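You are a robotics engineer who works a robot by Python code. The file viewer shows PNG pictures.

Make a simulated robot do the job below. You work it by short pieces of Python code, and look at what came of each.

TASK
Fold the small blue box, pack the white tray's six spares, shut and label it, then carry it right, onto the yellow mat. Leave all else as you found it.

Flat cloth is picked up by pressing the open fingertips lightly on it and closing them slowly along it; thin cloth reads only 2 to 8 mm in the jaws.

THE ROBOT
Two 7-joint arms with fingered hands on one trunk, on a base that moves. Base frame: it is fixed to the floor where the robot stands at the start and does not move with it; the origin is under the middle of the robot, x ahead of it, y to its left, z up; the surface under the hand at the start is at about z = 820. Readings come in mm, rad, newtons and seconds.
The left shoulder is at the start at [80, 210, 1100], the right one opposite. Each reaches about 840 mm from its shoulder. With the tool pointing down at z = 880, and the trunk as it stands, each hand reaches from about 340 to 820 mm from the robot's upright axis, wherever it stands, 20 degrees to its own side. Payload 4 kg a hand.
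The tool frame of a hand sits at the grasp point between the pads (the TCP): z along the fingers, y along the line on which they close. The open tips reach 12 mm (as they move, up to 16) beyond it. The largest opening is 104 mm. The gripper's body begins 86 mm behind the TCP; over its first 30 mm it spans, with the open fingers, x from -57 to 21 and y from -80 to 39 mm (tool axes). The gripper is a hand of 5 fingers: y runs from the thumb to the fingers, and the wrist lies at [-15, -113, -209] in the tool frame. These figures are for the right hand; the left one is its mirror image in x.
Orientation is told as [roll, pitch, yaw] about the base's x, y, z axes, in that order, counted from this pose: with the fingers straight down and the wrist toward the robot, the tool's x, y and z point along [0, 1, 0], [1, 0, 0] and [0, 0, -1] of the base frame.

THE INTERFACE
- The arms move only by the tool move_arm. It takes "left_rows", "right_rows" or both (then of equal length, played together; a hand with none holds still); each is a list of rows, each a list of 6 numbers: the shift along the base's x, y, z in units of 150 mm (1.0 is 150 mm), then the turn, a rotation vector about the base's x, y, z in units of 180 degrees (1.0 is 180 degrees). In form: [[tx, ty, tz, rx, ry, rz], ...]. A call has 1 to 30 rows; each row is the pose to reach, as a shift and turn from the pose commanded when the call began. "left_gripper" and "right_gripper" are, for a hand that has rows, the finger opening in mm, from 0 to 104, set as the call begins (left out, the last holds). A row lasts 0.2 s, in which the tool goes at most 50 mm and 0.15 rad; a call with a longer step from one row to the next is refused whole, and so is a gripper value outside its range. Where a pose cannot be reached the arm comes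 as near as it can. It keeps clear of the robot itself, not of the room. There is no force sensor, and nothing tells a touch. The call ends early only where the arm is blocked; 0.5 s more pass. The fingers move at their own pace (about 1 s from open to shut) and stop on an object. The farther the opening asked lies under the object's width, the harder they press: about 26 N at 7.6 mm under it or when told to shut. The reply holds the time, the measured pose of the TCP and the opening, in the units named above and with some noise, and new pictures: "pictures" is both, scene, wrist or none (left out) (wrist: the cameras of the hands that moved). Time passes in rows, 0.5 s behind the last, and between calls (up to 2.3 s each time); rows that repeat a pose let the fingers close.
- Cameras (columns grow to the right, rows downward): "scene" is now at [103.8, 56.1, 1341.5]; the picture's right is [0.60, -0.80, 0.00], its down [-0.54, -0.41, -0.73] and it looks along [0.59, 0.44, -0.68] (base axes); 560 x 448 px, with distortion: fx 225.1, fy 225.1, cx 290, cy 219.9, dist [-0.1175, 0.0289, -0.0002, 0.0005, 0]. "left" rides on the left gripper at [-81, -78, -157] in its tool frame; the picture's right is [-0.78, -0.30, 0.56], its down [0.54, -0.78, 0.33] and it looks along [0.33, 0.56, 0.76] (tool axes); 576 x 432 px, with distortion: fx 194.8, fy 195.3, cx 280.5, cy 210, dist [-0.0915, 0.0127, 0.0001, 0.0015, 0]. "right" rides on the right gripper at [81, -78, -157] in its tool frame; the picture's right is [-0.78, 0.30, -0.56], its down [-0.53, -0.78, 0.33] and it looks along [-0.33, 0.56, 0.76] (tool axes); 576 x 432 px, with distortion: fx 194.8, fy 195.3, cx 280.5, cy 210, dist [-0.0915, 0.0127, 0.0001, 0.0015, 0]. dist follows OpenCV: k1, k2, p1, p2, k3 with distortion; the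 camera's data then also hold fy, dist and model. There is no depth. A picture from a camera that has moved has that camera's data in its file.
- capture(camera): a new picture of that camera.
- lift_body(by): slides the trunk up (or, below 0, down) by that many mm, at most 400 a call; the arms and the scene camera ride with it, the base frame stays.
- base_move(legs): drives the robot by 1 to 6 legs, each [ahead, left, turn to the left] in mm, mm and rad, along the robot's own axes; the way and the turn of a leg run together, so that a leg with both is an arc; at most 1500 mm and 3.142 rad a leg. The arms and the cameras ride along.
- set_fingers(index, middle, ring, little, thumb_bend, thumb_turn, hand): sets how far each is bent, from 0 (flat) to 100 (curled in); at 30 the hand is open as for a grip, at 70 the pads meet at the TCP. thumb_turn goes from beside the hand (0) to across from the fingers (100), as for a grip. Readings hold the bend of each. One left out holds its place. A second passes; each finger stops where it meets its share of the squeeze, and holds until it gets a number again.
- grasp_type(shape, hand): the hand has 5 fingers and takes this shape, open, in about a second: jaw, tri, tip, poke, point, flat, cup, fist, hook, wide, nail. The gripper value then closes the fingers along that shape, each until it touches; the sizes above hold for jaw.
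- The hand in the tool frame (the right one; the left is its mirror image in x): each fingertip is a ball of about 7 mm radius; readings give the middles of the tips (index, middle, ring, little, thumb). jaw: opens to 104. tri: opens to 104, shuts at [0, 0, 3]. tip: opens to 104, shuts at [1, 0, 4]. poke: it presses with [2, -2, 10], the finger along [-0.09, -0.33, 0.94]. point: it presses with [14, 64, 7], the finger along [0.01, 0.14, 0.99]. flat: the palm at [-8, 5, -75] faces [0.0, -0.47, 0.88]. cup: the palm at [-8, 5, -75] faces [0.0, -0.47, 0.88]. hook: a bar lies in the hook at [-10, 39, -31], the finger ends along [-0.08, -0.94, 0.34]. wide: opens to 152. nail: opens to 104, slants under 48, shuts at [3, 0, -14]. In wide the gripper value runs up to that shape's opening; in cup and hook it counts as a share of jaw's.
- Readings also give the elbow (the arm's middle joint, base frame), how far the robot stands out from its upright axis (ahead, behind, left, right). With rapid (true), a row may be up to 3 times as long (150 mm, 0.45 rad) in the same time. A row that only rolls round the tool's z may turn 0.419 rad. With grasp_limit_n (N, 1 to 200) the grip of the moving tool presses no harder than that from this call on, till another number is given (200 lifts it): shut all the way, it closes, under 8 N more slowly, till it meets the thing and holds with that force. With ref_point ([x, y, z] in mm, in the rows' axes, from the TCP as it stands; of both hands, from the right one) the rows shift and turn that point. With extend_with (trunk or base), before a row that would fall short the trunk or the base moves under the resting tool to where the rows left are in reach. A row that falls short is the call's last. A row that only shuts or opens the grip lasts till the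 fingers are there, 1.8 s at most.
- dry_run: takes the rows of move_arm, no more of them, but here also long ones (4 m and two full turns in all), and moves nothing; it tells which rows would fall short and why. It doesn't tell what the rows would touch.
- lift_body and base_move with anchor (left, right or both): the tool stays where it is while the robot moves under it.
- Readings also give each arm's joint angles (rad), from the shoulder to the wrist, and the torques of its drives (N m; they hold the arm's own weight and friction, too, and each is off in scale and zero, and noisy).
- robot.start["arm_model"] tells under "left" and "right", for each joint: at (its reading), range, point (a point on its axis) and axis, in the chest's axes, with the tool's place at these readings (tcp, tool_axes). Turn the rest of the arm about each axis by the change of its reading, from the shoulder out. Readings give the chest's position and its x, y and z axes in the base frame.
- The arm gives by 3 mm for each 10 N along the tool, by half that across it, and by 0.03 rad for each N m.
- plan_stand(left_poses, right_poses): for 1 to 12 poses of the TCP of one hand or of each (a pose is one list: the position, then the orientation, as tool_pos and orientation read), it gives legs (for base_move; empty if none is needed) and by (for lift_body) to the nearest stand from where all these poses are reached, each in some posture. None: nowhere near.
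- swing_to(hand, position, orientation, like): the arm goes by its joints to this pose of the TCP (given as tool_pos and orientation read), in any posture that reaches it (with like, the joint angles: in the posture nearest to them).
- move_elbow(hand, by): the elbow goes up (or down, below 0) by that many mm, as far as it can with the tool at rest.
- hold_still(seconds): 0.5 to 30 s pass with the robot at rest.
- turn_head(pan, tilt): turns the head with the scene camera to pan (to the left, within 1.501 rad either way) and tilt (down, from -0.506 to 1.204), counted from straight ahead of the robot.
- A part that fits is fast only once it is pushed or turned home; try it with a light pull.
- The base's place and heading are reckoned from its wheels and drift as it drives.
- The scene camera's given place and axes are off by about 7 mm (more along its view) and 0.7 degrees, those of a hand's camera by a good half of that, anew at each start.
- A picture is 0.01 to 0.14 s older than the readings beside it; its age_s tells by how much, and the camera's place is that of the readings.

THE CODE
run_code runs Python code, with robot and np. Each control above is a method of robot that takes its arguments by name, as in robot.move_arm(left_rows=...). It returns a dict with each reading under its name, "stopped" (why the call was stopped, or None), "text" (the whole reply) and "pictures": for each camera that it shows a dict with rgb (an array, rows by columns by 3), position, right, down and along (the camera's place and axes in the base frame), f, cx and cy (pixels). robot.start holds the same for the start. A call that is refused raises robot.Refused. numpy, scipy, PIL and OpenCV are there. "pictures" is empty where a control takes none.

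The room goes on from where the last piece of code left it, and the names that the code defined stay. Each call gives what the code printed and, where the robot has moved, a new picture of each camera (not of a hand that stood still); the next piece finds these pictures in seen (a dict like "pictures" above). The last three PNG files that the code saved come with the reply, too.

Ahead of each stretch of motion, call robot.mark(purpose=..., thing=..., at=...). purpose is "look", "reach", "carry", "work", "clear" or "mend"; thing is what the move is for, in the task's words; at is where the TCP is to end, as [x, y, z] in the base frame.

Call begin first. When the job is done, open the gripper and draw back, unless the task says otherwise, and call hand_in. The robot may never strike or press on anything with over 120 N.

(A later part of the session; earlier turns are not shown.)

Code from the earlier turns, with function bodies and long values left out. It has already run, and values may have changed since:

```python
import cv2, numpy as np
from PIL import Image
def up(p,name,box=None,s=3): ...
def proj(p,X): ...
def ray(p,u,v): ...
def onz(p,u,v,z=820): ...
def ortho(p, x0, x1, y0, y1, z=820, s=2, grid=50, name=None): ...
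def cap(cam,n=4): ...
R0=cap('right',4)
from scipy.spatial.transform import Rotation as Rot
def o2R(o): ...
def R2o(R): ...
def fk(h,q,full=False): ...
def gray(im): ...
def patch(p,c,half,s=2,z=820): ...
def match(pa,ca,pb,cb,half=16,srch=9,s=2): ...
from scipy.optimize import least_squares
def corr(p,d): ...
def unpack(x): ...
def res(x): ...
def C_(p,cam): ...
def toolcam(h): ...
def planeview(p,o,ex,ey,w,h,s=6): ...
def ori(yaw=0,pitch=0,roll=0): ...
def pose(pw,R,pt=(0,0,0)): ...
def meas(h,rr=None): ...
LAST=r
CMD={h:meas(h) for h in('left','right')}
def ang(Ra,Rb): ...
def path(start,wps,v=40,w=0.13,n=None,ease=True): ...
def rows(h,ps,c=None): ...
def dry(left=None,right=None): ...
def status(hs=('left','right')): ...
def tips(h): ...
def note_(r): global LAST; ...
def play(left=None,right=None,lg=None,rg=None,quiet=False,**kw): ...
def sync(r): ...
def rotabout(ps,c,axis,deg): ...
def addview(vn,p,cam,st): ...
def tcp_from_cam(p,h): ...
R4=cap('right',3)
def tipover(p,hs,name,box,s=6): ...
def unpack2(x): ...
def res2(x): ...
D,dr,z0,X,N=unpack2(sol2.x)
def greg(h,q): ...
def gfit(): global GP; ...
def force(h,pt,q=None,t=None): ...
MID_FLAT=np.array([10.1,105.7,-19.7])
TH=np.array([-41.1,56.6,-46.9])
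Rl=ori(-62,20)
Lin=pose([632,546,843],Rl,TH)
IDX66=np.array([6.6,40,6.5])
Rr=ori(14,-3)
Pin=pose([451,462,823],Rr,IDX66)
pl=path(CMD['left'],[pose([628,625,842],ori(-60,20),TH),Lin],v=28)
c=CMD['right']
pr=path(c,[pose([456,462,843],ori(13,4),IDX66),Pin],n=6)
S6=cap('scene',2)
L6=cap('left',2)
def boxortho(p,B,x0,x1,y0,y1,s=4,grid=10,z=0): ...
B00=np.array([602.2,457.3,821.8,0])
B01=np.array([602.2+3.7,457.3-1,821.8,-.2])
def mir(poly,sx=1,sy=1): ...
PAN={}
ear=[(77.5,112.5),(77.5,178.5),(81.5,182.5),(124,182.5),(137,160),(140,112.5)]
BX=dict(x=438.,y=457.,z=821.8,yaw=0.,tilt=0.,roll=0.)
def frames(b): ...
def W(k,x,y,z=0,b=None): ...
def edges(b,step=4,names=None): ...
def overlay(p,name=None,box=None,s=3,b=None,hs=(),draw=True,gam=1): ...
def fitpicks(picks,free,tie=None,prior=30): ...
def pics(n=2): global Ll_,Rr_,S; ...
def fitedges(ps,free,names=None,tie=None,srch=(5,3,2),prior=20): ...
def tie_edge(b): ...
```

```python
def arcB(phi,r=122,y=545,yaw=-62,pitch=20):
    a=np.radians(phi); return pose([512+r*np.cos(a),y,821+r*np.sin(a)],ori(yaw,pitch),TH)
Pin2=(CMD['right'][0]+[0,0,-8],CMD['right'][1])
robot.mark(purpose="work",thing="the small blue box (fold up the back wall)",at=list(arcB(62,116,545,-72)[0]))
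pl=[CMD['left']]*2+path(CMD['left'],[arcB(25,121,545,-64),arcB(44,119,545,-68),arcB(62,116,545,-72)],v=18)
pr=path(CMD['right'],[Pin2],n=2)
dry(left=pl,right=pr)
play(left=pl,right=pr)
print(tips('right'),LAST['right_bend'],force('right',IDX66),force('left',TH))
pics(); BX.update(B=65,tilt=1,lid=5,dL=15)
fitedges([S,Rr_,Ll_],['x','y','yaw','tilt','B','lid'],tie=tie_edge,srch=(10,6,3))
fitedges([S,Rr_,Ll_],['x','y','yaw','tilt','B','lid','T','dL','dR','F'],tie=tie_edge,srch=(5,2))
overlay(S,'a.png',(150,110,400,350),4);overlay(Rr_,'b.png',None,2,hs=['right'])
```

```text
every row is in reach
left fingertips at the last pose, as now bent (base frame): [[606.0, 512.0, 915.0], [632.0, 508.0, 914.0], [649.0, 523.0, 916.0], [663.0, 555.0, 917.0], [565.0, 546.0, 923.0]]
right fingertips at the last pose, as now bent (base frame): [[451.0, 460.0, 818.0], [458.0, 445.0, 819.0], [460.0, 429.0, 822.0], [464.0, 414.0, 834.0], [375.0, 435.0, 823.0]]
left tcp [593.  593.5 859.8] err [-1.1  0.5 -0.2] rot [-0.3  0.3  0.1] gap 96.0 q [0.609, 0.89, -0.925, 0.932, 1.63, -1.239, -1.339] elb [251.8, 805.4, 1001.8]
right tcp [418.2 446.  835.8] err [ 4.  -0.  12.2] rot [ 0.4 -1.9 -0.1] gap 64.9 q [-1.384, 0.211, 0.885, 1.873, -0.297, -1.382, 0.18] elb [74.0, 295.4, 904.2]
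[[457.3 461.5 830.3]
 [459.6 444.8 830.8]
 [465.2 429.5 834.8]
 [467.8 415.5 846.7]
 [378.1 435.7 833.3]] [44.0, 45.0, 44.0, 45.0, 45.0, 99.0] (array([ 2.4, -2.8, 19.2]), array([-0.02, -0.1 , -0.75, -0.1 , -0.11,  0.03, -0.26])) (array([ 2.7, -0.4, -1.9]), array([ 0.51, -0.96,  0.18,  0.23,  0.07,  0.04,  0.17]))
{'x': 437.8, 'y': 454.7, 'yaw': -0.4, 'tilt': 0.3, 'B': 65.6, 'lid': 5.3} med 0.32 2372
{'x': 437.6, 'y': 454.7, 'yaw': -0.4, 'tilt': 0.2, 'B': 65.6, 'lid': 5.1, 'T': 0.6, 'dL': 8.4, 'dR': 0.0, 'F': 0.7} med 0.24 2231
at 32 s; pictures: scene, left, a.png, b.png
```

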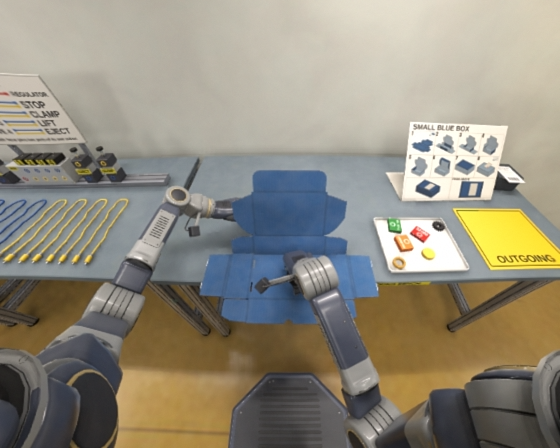

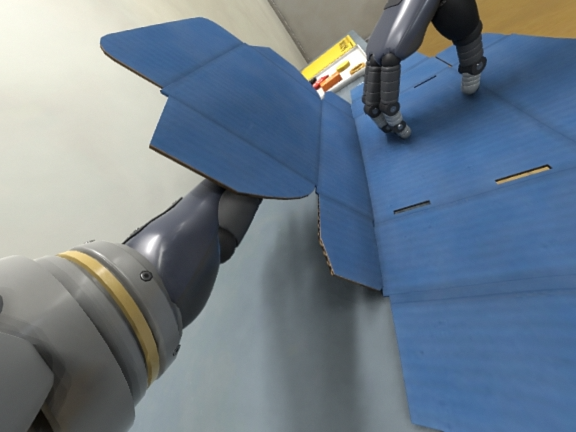

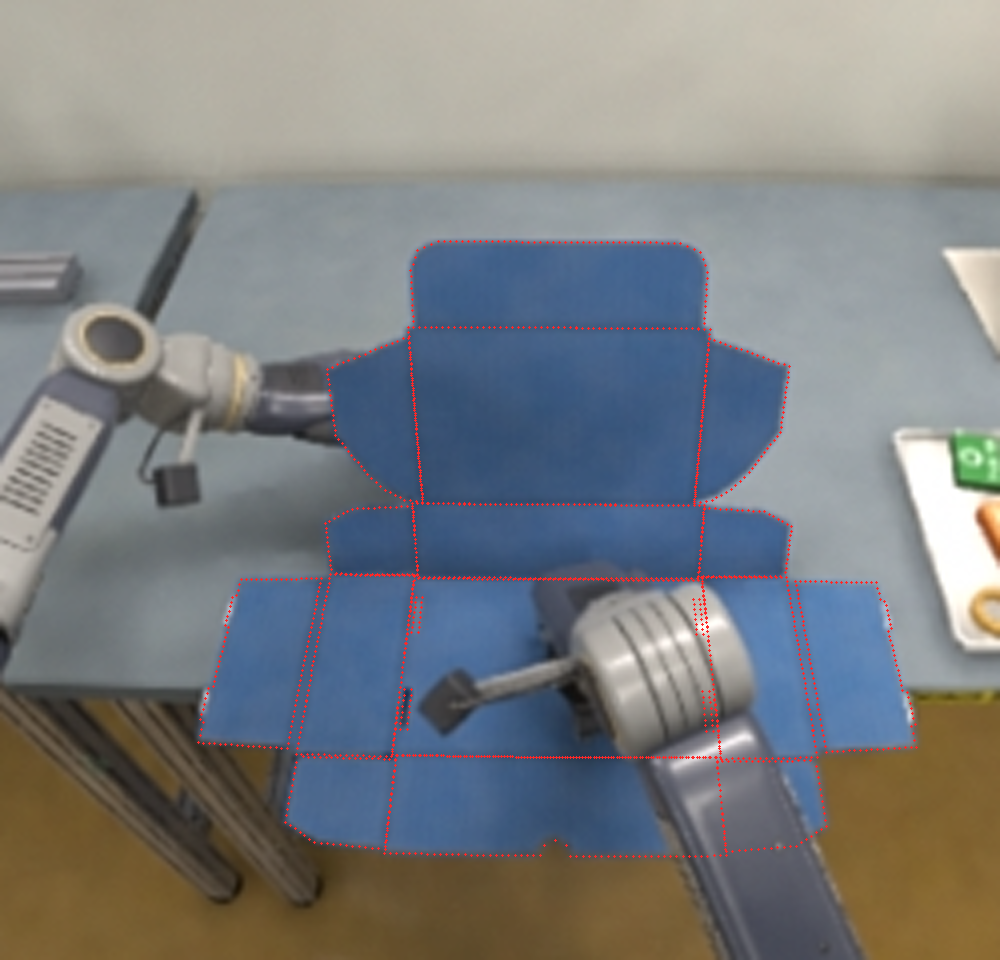

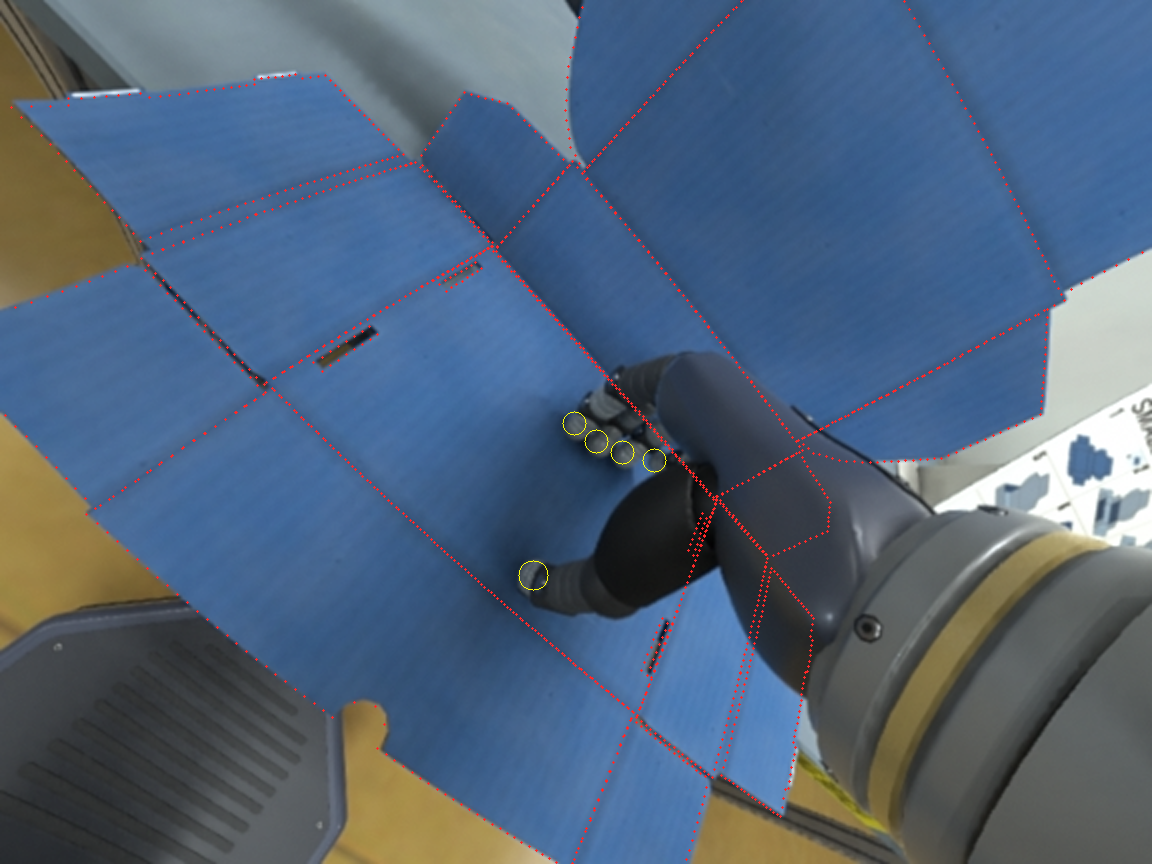

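```python
robot.mark(purpose="work",thing="the small blue box (fold the back wall past upright)",at=list(arcB(100,112,545,-78)[0]))
pl=path(CMD['left'],[arcB(81,114,545,-75),arcB(100,112,545,-78)],v=18)
play(left=pl)
pics(1); BX.update(B=104)
fitedges([S,Rr_,Ll_],['x','y','yaw','B','lid'],srch=(8,4,2)); print(force('left',TH))
overlay(Ll_,'a.png',None,2,hs=['right'])
robot.mark(purpose="clear",thing="the small blue box (back wall)",at=list(arcB(70,112,560,-76)[0]))
play(left=path(CMD['left'],[arcB(85,112,548,-77),arcB(70,112,560,-76)],v=22))
pics(); BX.update(B=88,lid=0,dL=0)
fitedges([S,Rr_,Ll_],['x','y','yaw','B','lid'],srch=(12,6,3))
fitedges([S,Rr_,Ll_],['x','y','yaw','tilt','B','lid','T','dL','dR','F'],tie=tie_edge,srch=(5,2))
overlay(S,'b.png',(150,80,400,350),4);overlay(Ll_,'c.png',None,2,hs=['right'])
```

```text
left tcp [525.6 589.3 870.1] err [ 0.6 -0.6  2.2] rot [-0.2  0.5  0. ] gap 96.0 q [0.77, 0.77, -0.974, 1.215, 1.566, -1.363, -1.281] elb [208.5, 812.4, 978.7]
{'x': 437.5, 'y': 454.1, 'yaw': -0.3, 'B': 102.7, 'lid': 6.1} med 0.26 2091
(array([ 2.9, -1.4, -0.6]), array([ 0.47, -0.98,  0.29,  0.04,  0.03,  0.01,  0.14]))
left tcp [580.7 607.1 864.1] err [-0.5  1.1  1.3] rot [-0.5  0.2 -0.3] gap 96.0 q [0.627, 0.908, -0.909, 0.908, 1.651, -1.34, -1.412] elb [252.7, 808.2, 1006.3]
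{'x': 437.7, 'y': 454.0, 'yaw': -0.4, 'B': 77.5, 'lid': 6.0} med 0.33 2209
{'x': 437.7, 'y': 454.1, 'yaw': -0.4, 'tilt': 0.5, 'B': 77.2, 'lid': 3.5, 'T': -5.1, 'dL': 3.2, 'dR': -3.1, 'F': 1.9} med 0.24 2149
at 36 s; pictures: scene, left, a.png, b.png, c.png
```

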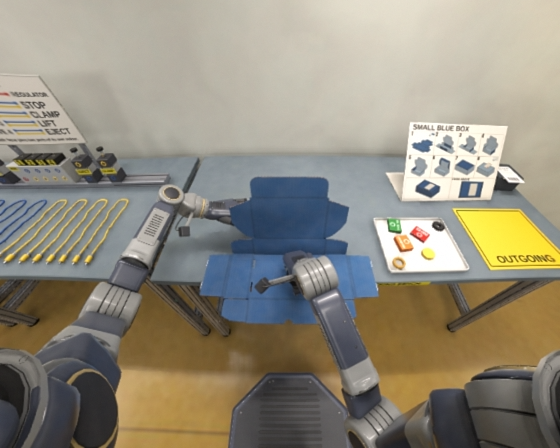

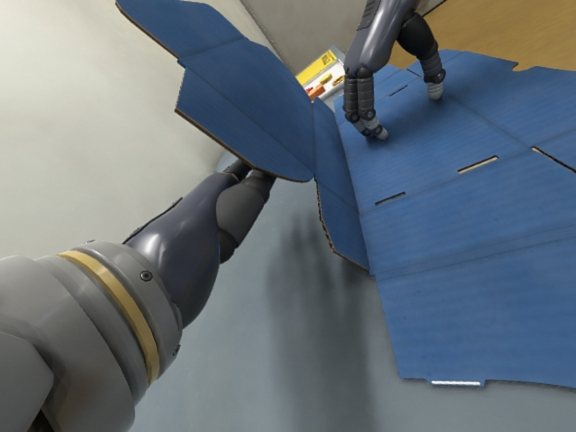

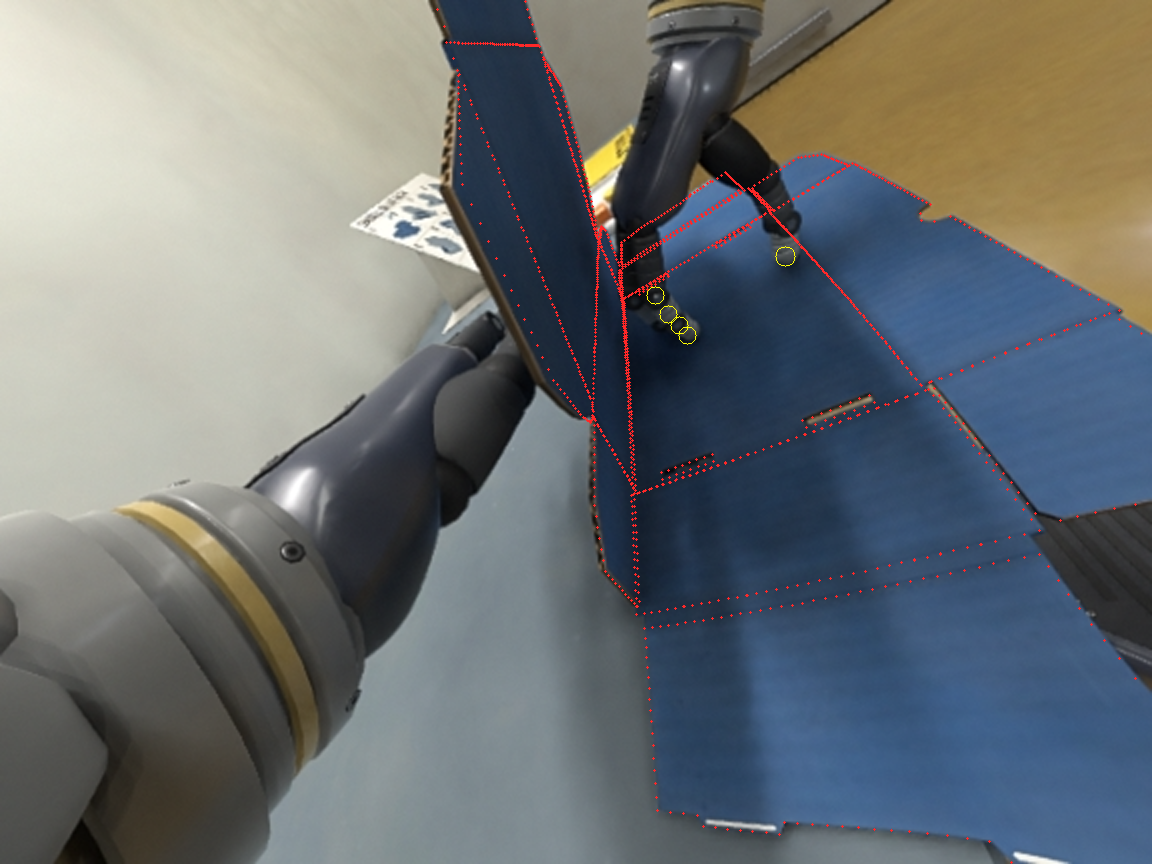

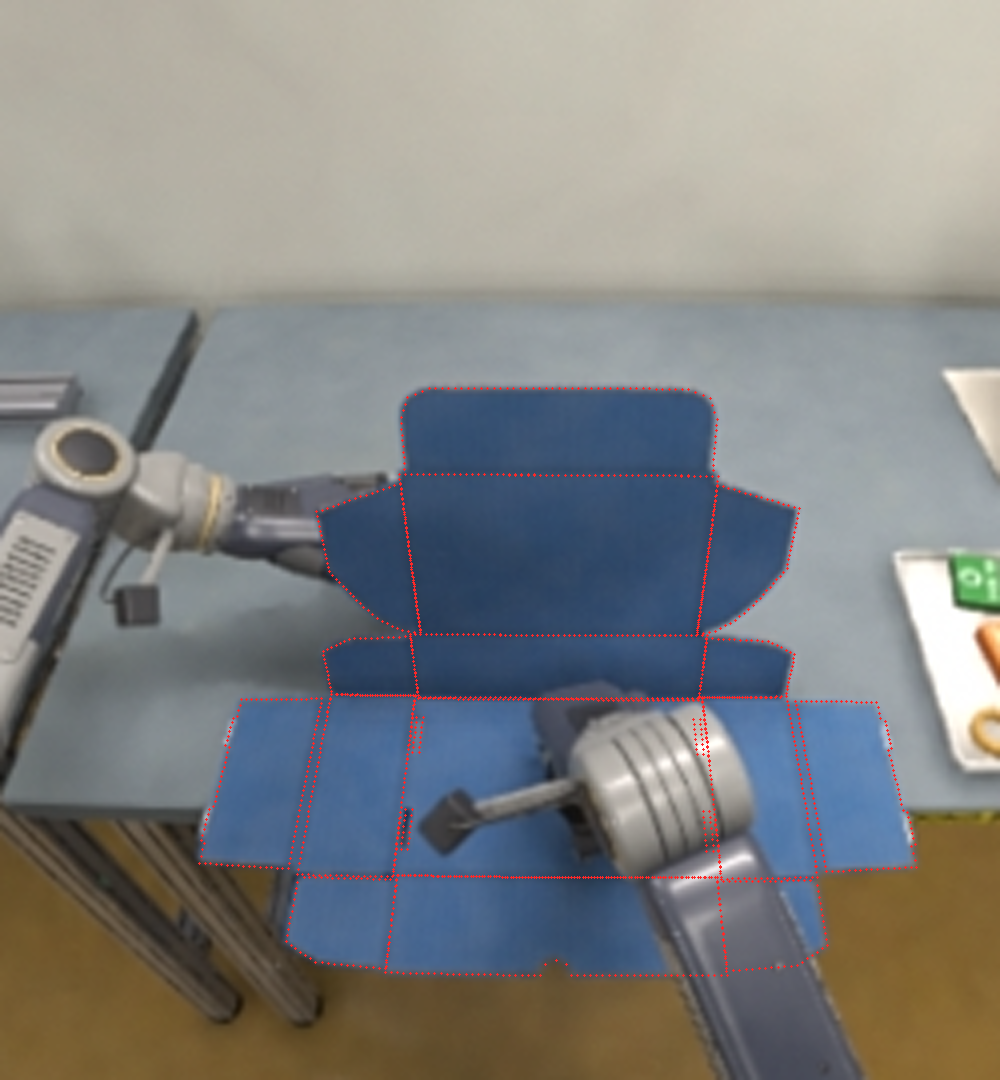

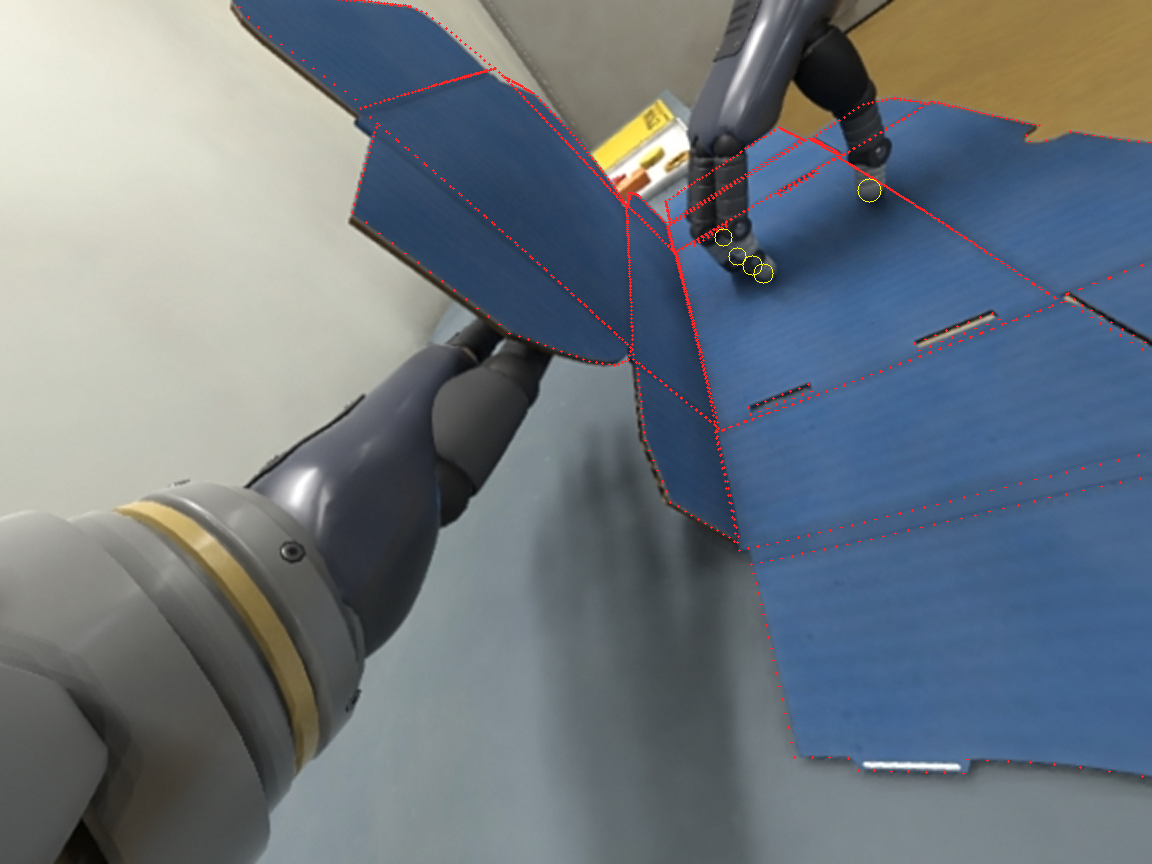

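```python
def onplane(p,u,v,o,n):
    d=ray(p,u,v); n=np.array(n,float); return p['position']+d*((np.array(o)-p['position'])@n)/(d@n)
pt,Rt=meas('right')
for u,v in[(352,128),(345,116),(345,95),(345,70),(349,50),(356,30),(367,0),(388,66),(398,35),(410,60),(424,80),(444,70),(436,25),(418,8)]:
    a=onplane(Ll_,u,v,pt+Rt@[-5,0,0],Rt[:,0]); print((u,v),(a-[437.7,454,821.8]).round(),(Rt.T@(a-pt)).round())
up(Ll_,'a.png',(300,0,480,160),6)
```

```text
(352, 128) [46.  3. 40.] [ -5.  66. -27.]
(345, 116) [46.  3. 59.] [ -5.  66. -46.]
(345, 95) [35.  1. 81.] [ -5.  53. -68.]
(345, 70) [ 22.  -3. 105.] [ -5.  40. -91.]
(349, 50) [  9.  -6. 119.] [  -5.   27. -105.]
(356, 30) [ -5.  -9. 130.] [  -5.   12. -116.]
(367, 0) [-26. -14. 146.] [  -5.  -10. -131.]
(388, 66) [-21. -13.  77.] [ -5.  -4. -63.]
(398, 35) [-42. -18.  99.] [ -5. -25. -84.]
(410, 60) [-45. -19.  67.] [ -5. -29. -52.]
(424, 80) [-54. -21.  35.] [ -5. -37. -20.]
(444, 70) [-79. -28.  30.] [ -5. -63. -15.]
(436, 25) [-81. -28.  82.] [ -5. -66. -66.]
(418, 8) [-68. -25. 108.] [ -5. -53. -93.]
at 36 s; pictures: a.png
```

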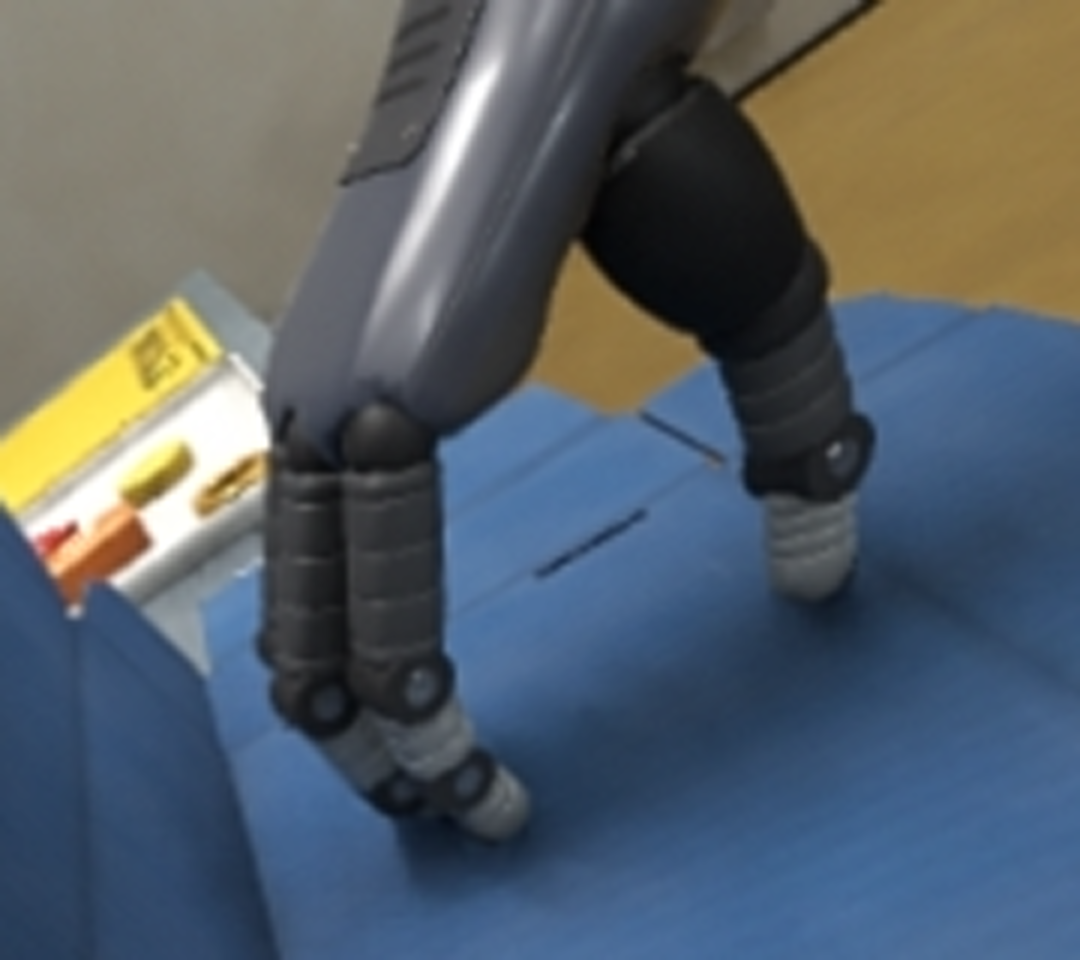

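```python
robot.mark(purpose="reach",thing="the small blue box (slimmer pin on its base)",at=[438,455,850])
c=CMD['right']
pr=path(c,[(c[0]+[2,0,16],c[1]),pose([436,452,858],ori(25,14))],v=20)
pl=path(CMD['left'],[arcB(60,112,556,-74)],n=len(pr))
play(left=pl,right=pr)
r=note_(robot.grasp_type(shape='poke',hand='right'))
print(LAST['right_bend'],LAST['right_fingertips'])
pics()
fitedges([S,Rr_,Ll_],['x','y','yaw','B','lid'],srch=(8,4,2))
fitedges([S,Rr_,Ll_],['x','y','yaw','tilt','B','lid','T','dL','dR','F'],tie=tie_edge,srch=(5,2))
overlay(S,'b.png',(150,80,400,350),4);up(Ll_,'a.png',(280,0,500,180),5)
```

```text
left tcp [595.4 603.7 854.8] err [-1.9  0.7  0.2] rot [-0.2 -0.  -0.2] gap 96.0 q [0.586, 0.911, -0.894, 0.852, 1.646, -1.292, -1.426] elb [259.9, 805.4, 1007.7]
right tcp [436.1 450.4 860.7] err [ 0.1 -1.6  2.7] rot [ 0.1  0.3 -0. ] gap 64.7 q [-1.381, 0.017, 0.866, 1.965, -0.079, -1.091, 0.079] elb [65.7, 237.1, 900.7]
[67.0, 90.0, 92.0, 92.0, 100.0, 94.0] [[2.3, 5.7, 4.6], [-8.5, -2.1, -42.2], [-25.4, -8.3, -50.3], [-38.5, -9.2, -56.1], [11.5, 0.0, -38.7]]
{'x': 434.0, 'y': 455.8, 'yaw': 2.2, 'B': 70.9, 'lid': 8.3} med 0.31 912
{'x': 433.6, 'y': 456.8, 'yaw': 3.0, 'tilt': 1.3, 'B': 69.3, 'lid': 7.9, 'T': -24.6, 'dL': 3.5, 'dR': 8.7, 'F': 5.9} med 0.33 944
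at 39 s; pictures: scene, right, left, b.png, a.png
```

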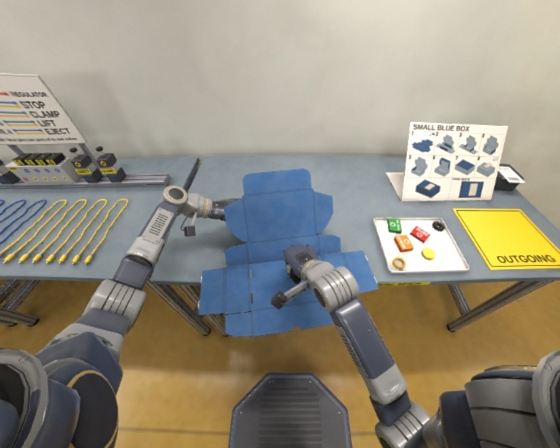

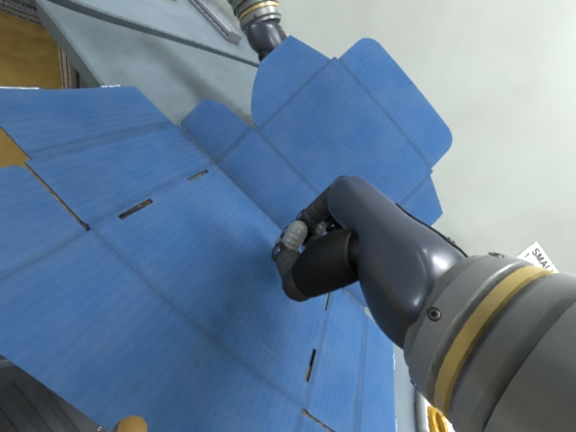

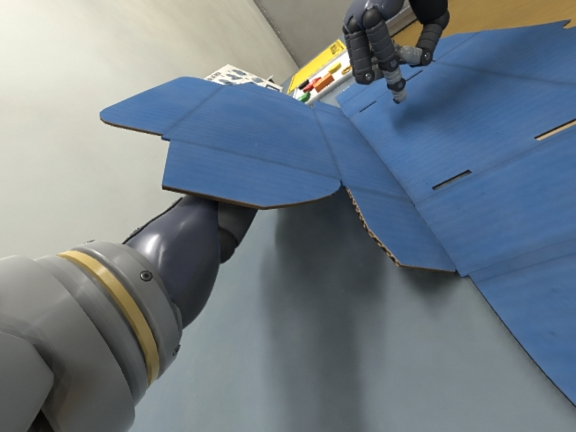

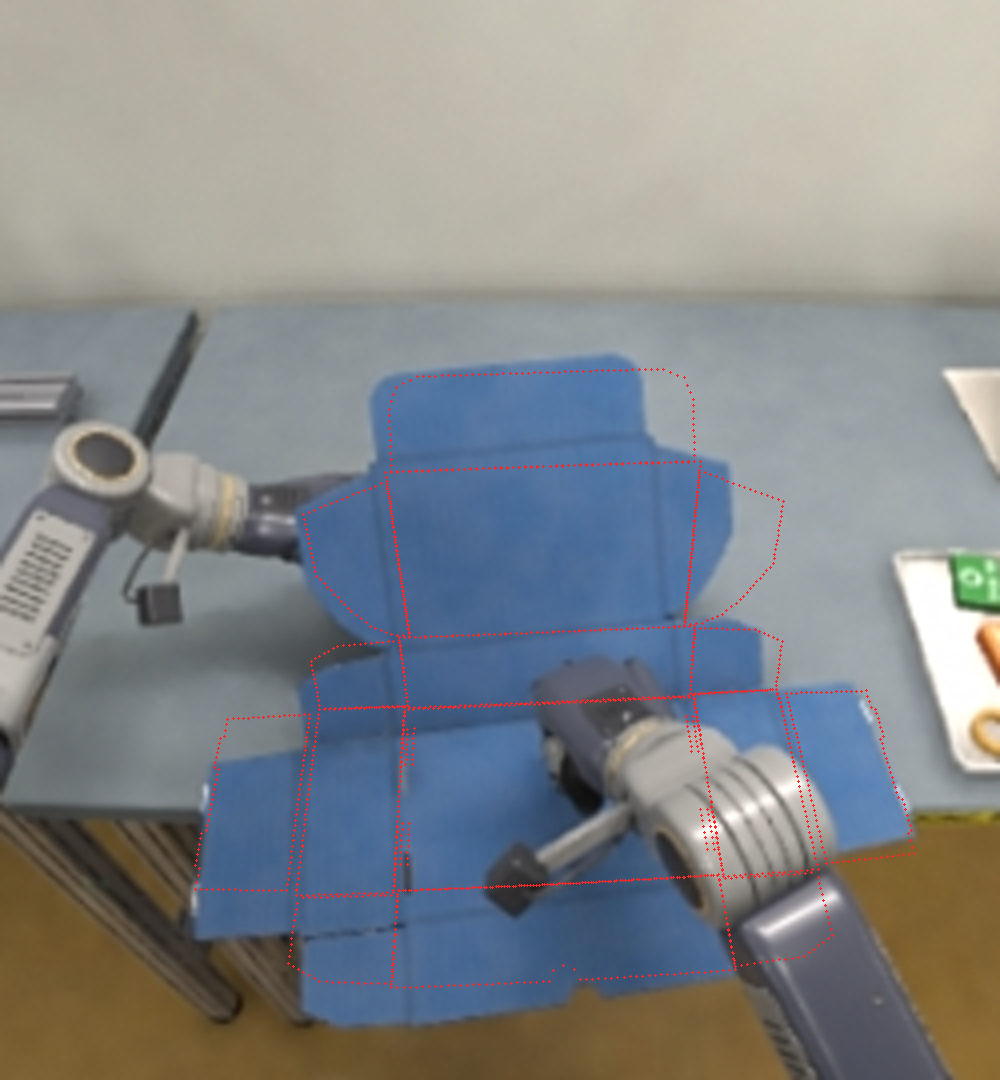

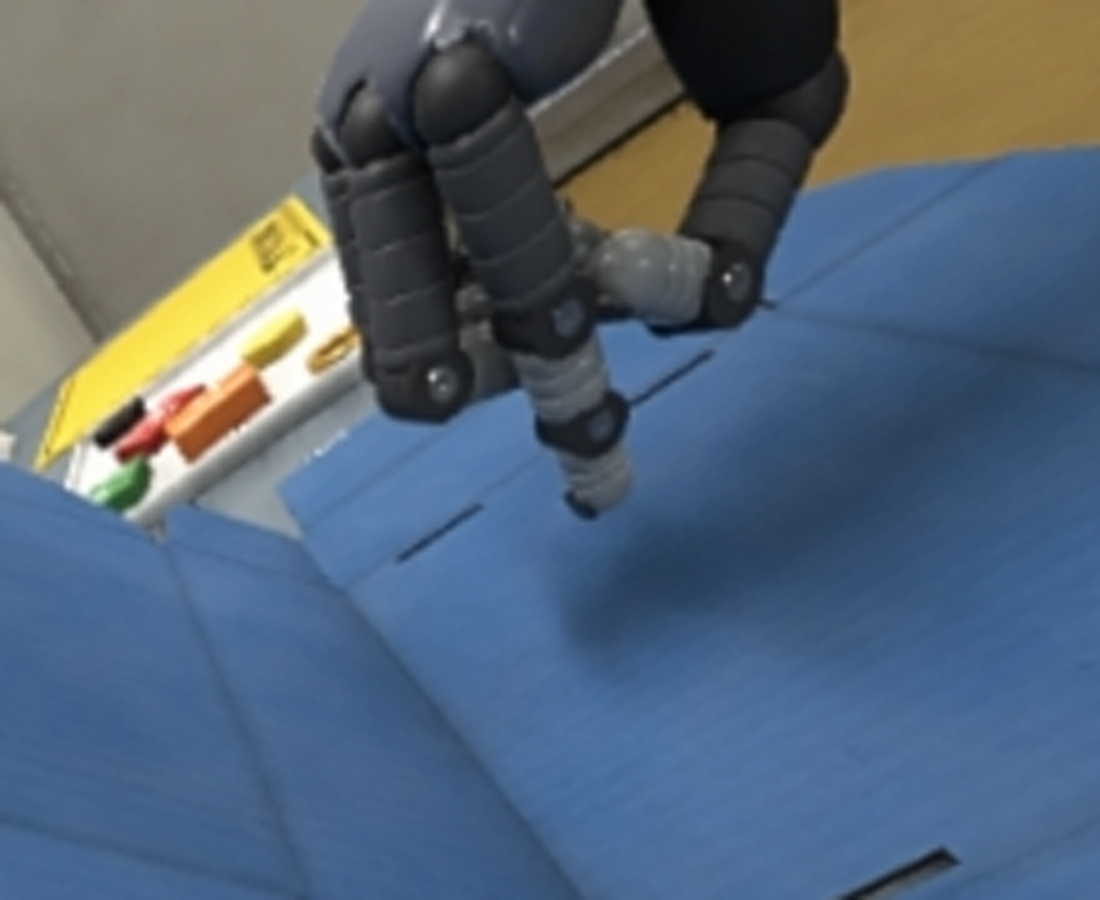

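```python
def sp(u,v,box=(150,80),s=4): return (u/s+box[0]-.5,v/s+box[1]-.5)
BX.update(T=0,dL=0,dR=0,F=0,lid=0,tilt=0)
fitpicks([(S,'iL',-69.5,257,*sp(196,940)),(S,'iL',69.5,257,*sp(211,765)),(S,'iR',69.5,-257,*sp(853,682)),(S,'iR',-69.5,-257,*sp(912,835)),(S,'F',-142.5,112.5,*sp(408,1027)),
 (S,'lid',288,104.5,*sp(372,462)),(S,'lid',288,-104.5,*sp(655,437)),(S,'lid',142.5,104.5,*sp(388,645))],['x','y','yaw','B','lid'])
fitedges([S,Rr_,Ll_],['x','y','yaw','tilt','B','lid','T','dL','dR','F'],tie=tie_edge,srch=(6,4,2))
overlay(S,'b.png',(150,80,400,350),4);overlay(Ll_,'a.png',None,2,hs=['left'])
R_,t_=frames(BX)['lid']; print(((tips('left')-t_)@R_).round(1))
```

```text
{'x': np.float64(421.0), 'y': np.float64(458.0), 'yaw': np.float64(8.4), 'B': np.float64(48.1), 'lid': np.float64(10.2)} res [0.7 0.8 0.6 0.8 0.4 0.5 0.3 2. ]
{'x': 419.1, 'y': 456.9, 'yaw': 8.5, 'tilt': 0.6, 'B': 51.9, 'lid': 1.6, 'T': 0.3, 'dL': 5.2, 'dR': 0.8, 'F': 1.9} med 0.23 2061
[[216.7  36.1 -44.5]
 [229.7  27.3 -65.2]
 [242.1  39.9 -79.8]
 [257.2  67.1 -93.3]
 [203.3  77.1 -12.8]]
at 39 s; pictures: b.png, a.png
```

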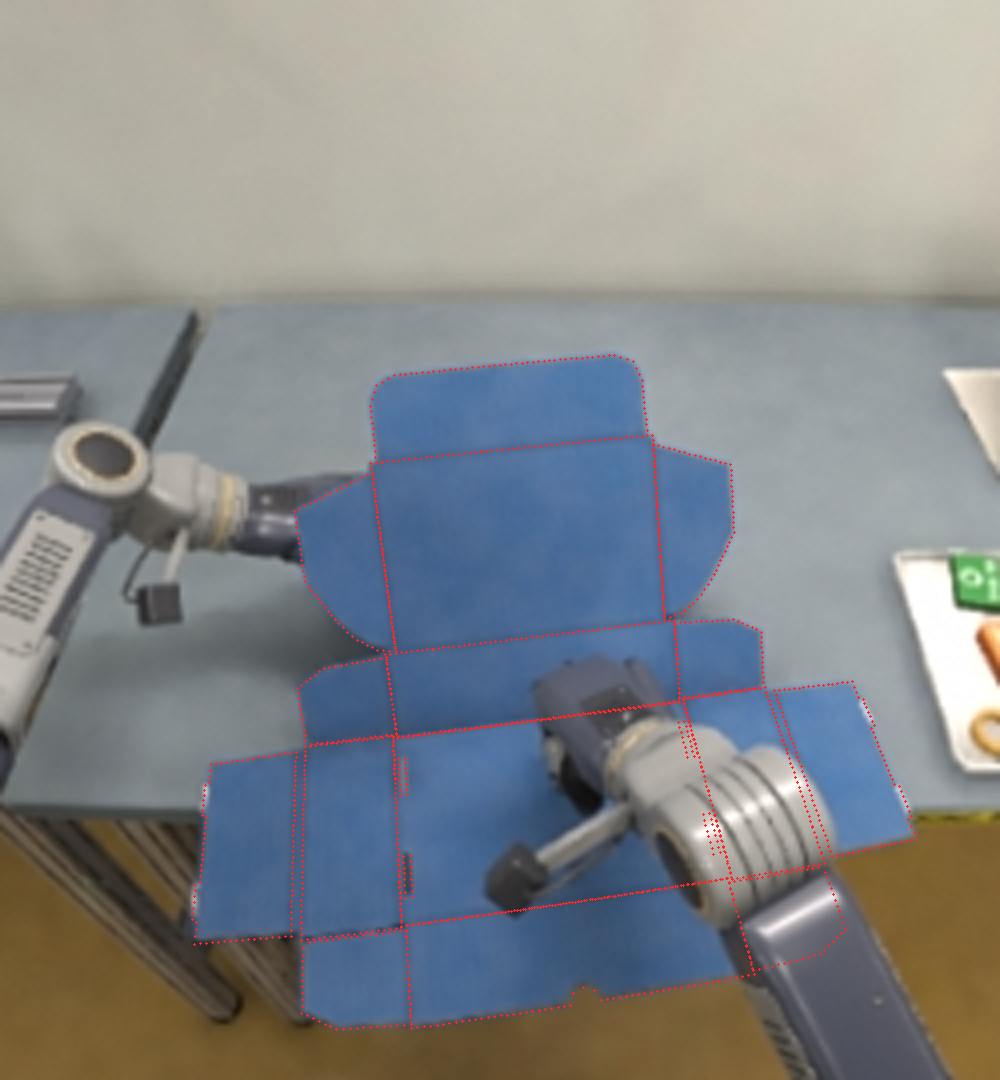

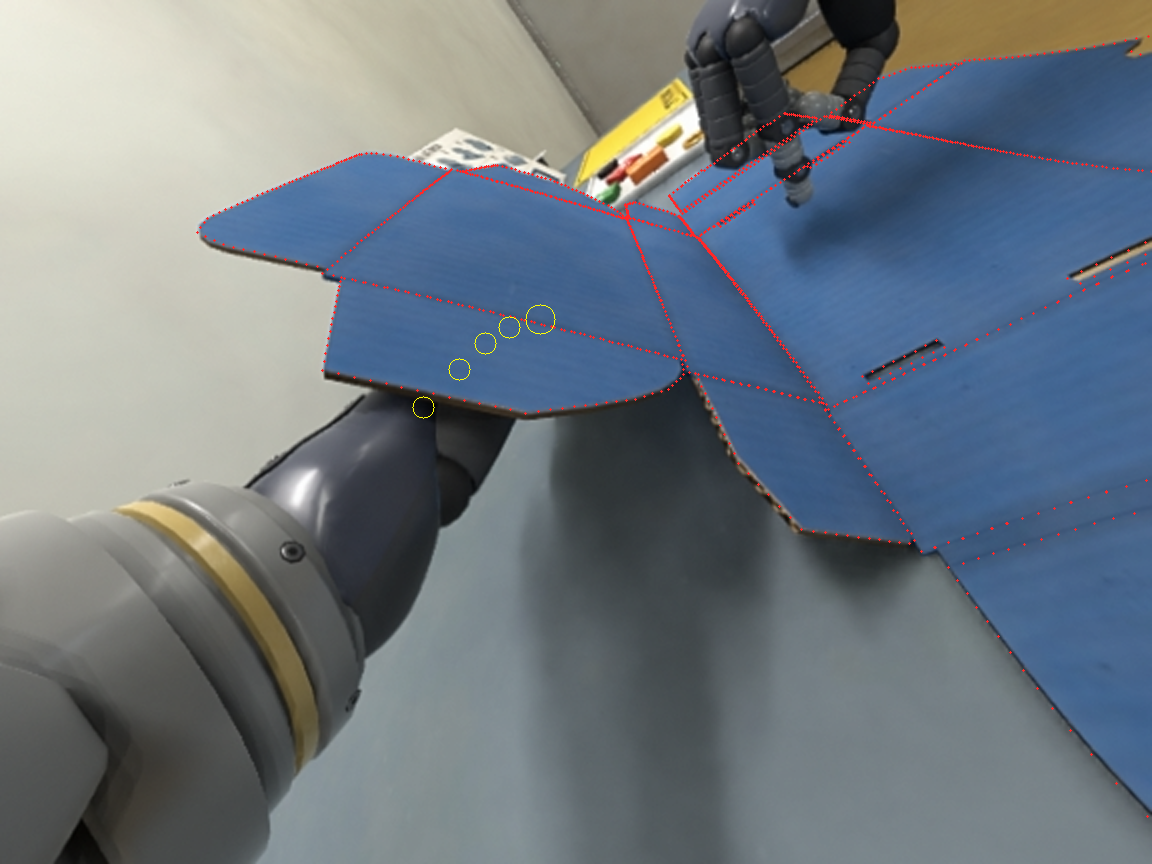

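```python
PK=np.array([2.3,5.7,4.6])
Rp=ori(25,25)
a=W('base',52,68,11); b_=W('base',70,68,9.5); e=np.array([541,527,831.3])
robot.mark(purpose="mend",thing="the small blue box (push it back square on the bench)",at=list(pose(e,Rp,PK)[0]))
pr=path(CMD['right'],[pose(a+[-8,-12,8],Rp,PK),pose(b_,Rp,PK),pose(e,Rp,PK)],v=16)
pl=path(CMD['left'],[pose([648,552,880],ori(-62,20),TH)],n=5)
dry(left=pl,right=pr)
play(left=pl,right=pr)
pics(); BX.update(x=469,y=458,yaw=0,B=50)
fitedges([S,Rr_,Ll_],['x','y','yaw','B'],srch=(14,8,4))
fitedges([S,Rr_,Ll_],['x','y','yaw','tilt','B','lid','T','dL','dR','F'],tie=tie_edge,srch=(4,2))
overlay(S,'b.png',(150,80,400,350),4);overlay(Ll_,'a.png',None,2,hs=['left'])
R_,t_=frames(BX)['lid']; print(((tips('left')-t_)@R_).round(1))
```

```text
every row is in reach
left fingertips at the last pose, as now bent (base frame): [[693.0, 526.0, 872.0], [719.0, 527.0, 870.0], [733.0, 545.0, 872.0], [742.0, 578.0, 876.0], [648.0, 553.0, 880.0]]
right fingertips at the last pose, as now bent (base frame): [[540.0, 525.0, 831.0], [520.0, 504.0, 870.0], [520.0, 486.0, 875.0], [522.0, 473.0, 880.0], [516.0, 524.0, 868.0]]
left tcp [666.2 605.  816.4] err [-0.7  0.9 -0.2] rot [-0.3  0.  -0.1] gap 96.0 q [0.38, 0.991, -0.78, 0.473, 1.684, -1.089, -1.525] elb [298.0, 768.3, 1021.9]
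right tcp [534.6 520.4 832.7] err [-0.9 -1.5 -0.4] rot [ 0.   0.1 -0.1] gap 0.1 q [-1.213, 0.307, 0.82, 1.518, -0.148, -0.646, -0.084] elb [93.4, 320.6, 909.5]
{'x': 458.5, 'y': 470.8, 'yaw': -6.4, 'B': 48.3} med 0.4 1696
{'x': 458.2, 'y': 470.9, 'yaw': -6.5, 'tilt': 0.4, 'B': 46.2, 'lid': 5.1, 'T': -24.2, 'dL': -9.9, 'dR': -14.6, 'F': 4.2} med 0.22 1501
[[ 209.6   82.4  -83.9]
 [ 224.3   85.7 -105.3]
 [ 232.4  105.7 -113.2]
 [ 238.8  138.9 -114.6]
 [ 185.7  103.2  -40.8]]
at 42 s; pictures: scene, right, left, b.png, a.png
```

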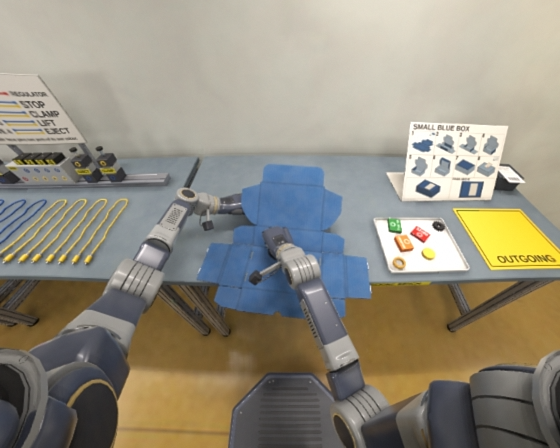

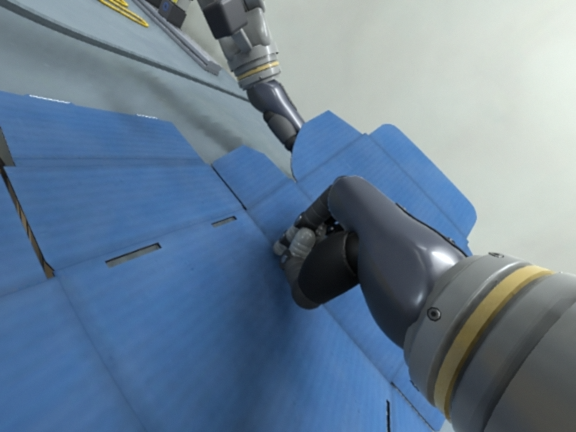

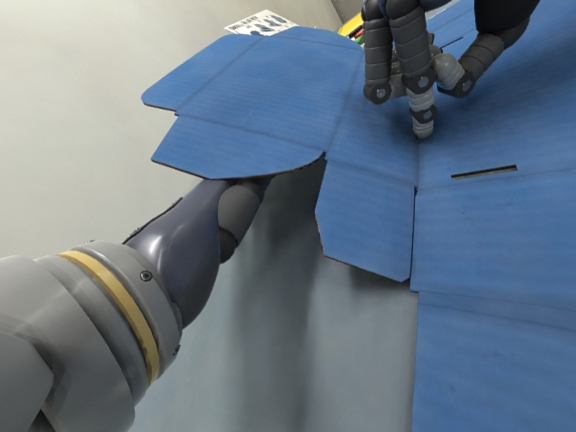

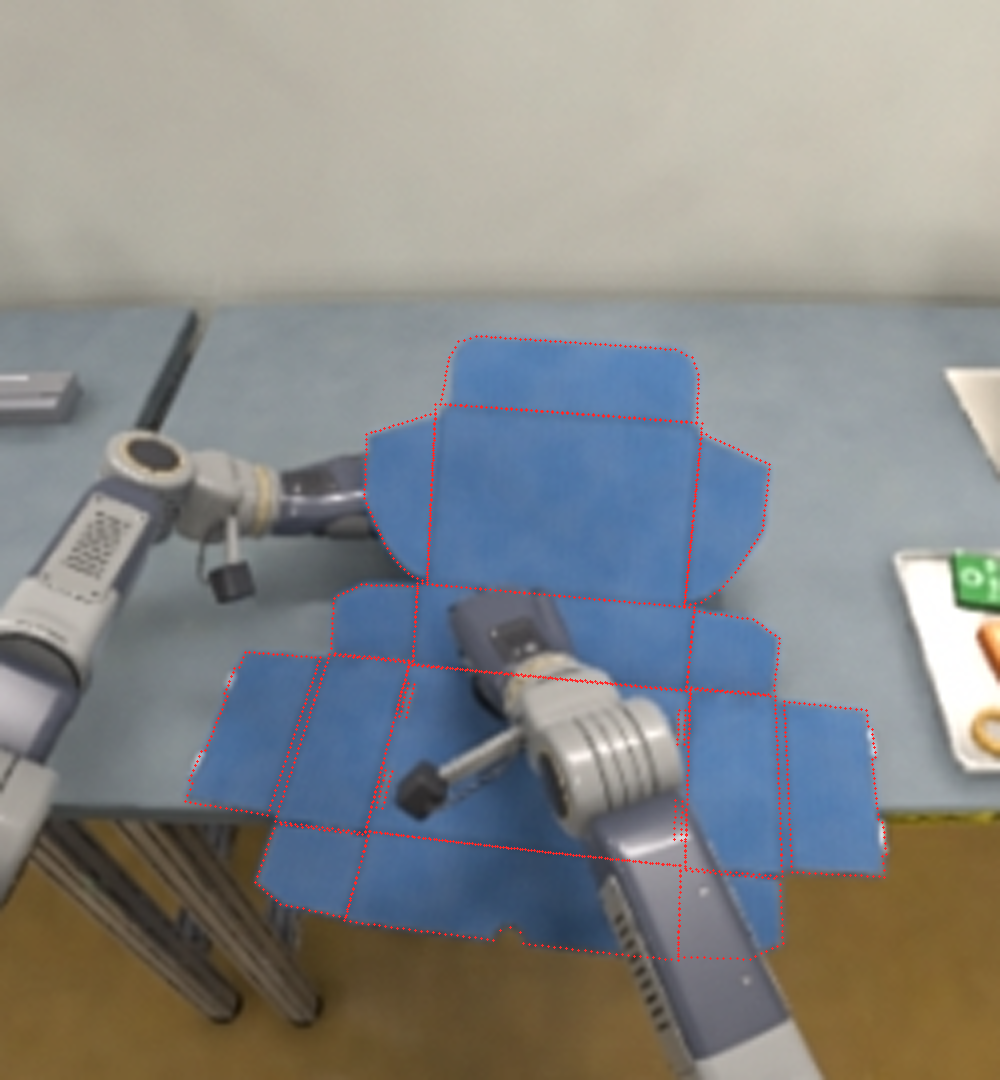

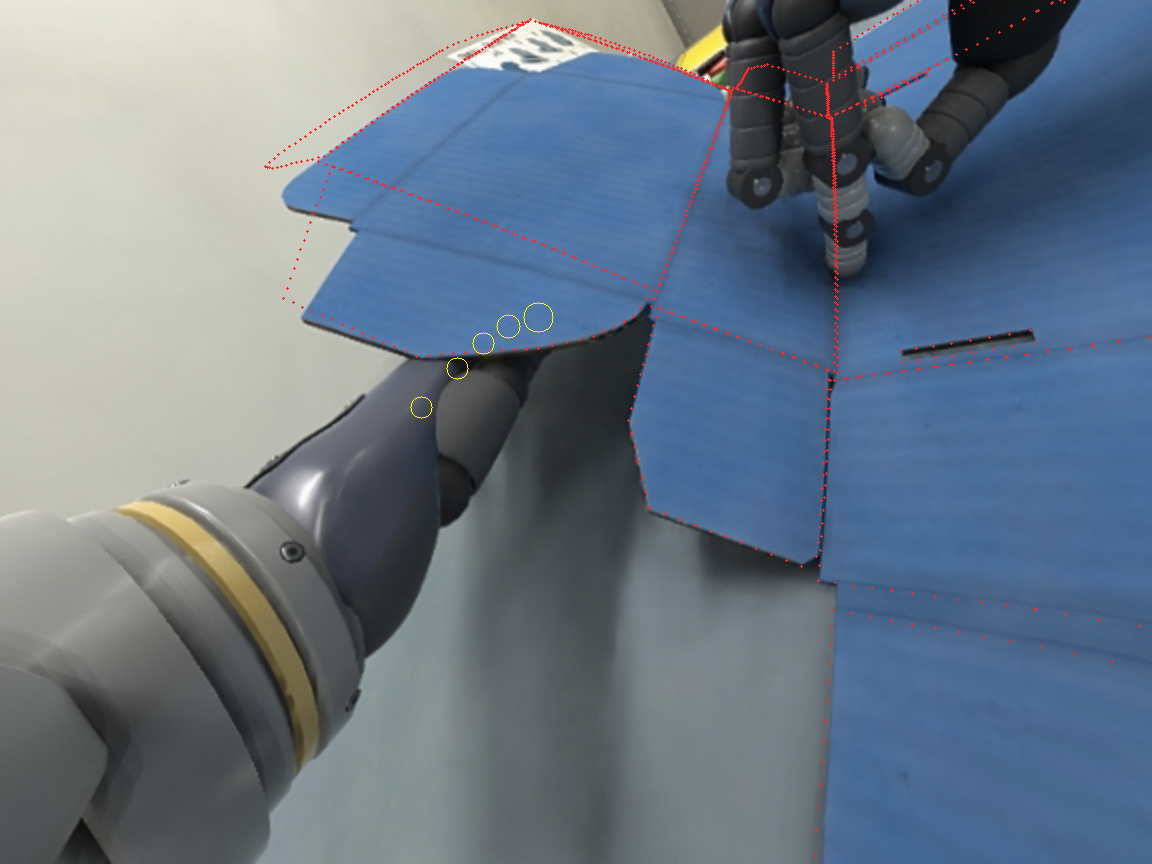

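```python
BX.update(B=43,lid=0,T=0,dL=0,dR=0,F=0,tilt=0)
fitedges([S,Rr_,Ll_],['x','y','yaw','B','lid'],srch=(8,4,2))
a=W('base',56,30,16); a2=W('base',56,-92,14); b_=W('base',72,-92,9.8); e=b_+[22,2,0]
robot.mark(purpose="mend",thing="the small blue box (push it square)",at=list(pose(e,Rp,PK)[0]))
pr=path(CMD['right'],[pose(a,Rp,PK),pose(a2,Rp,PK),pose(b_,Rp,PK),pose(e,Rp,PK)],v=26)
play(right=pr)
pics(); BX.update(x=469,y=466,yaw=0)
fitedges([S,Rr_,Ll_],['x','y','yaw'],srch=(14,8,4))
fitedges([S,Rr_,Ll_],['x','y','yaw','B','lid'],srch=(4,2))
overlay(S,'b.png',(150,80,400,350),4);overlay(Ll_,'a.png',None,2,hs=['left'])
```

```text
{'x': 458.6, 'y': 470.6, 'yaw': -6.3, 'B': 43.4, 'lid': -1.8} med 0.23 1712
right tcp [536.  367.9 836.5] err [-0.6 -0.3  2.8] rot [ 0.1  0.1 -0.1] gap 0.1 q [-1.075, 0.131, 1.065, 1.705, 0.435, -0.808, -0.616] elb [77.6, 273.0, 901.3]
{'x': 467.1, 'y': 465.7, 'yaw': -3.0} med 0.42 2215
{'x': 467.3, 'y': 465.7, 'yaw': -2.9, 'B': 43.2, 'lid': -0.8} med 0.25 1856
at 45 s; pictures: scene, right, b.png, a.png
```

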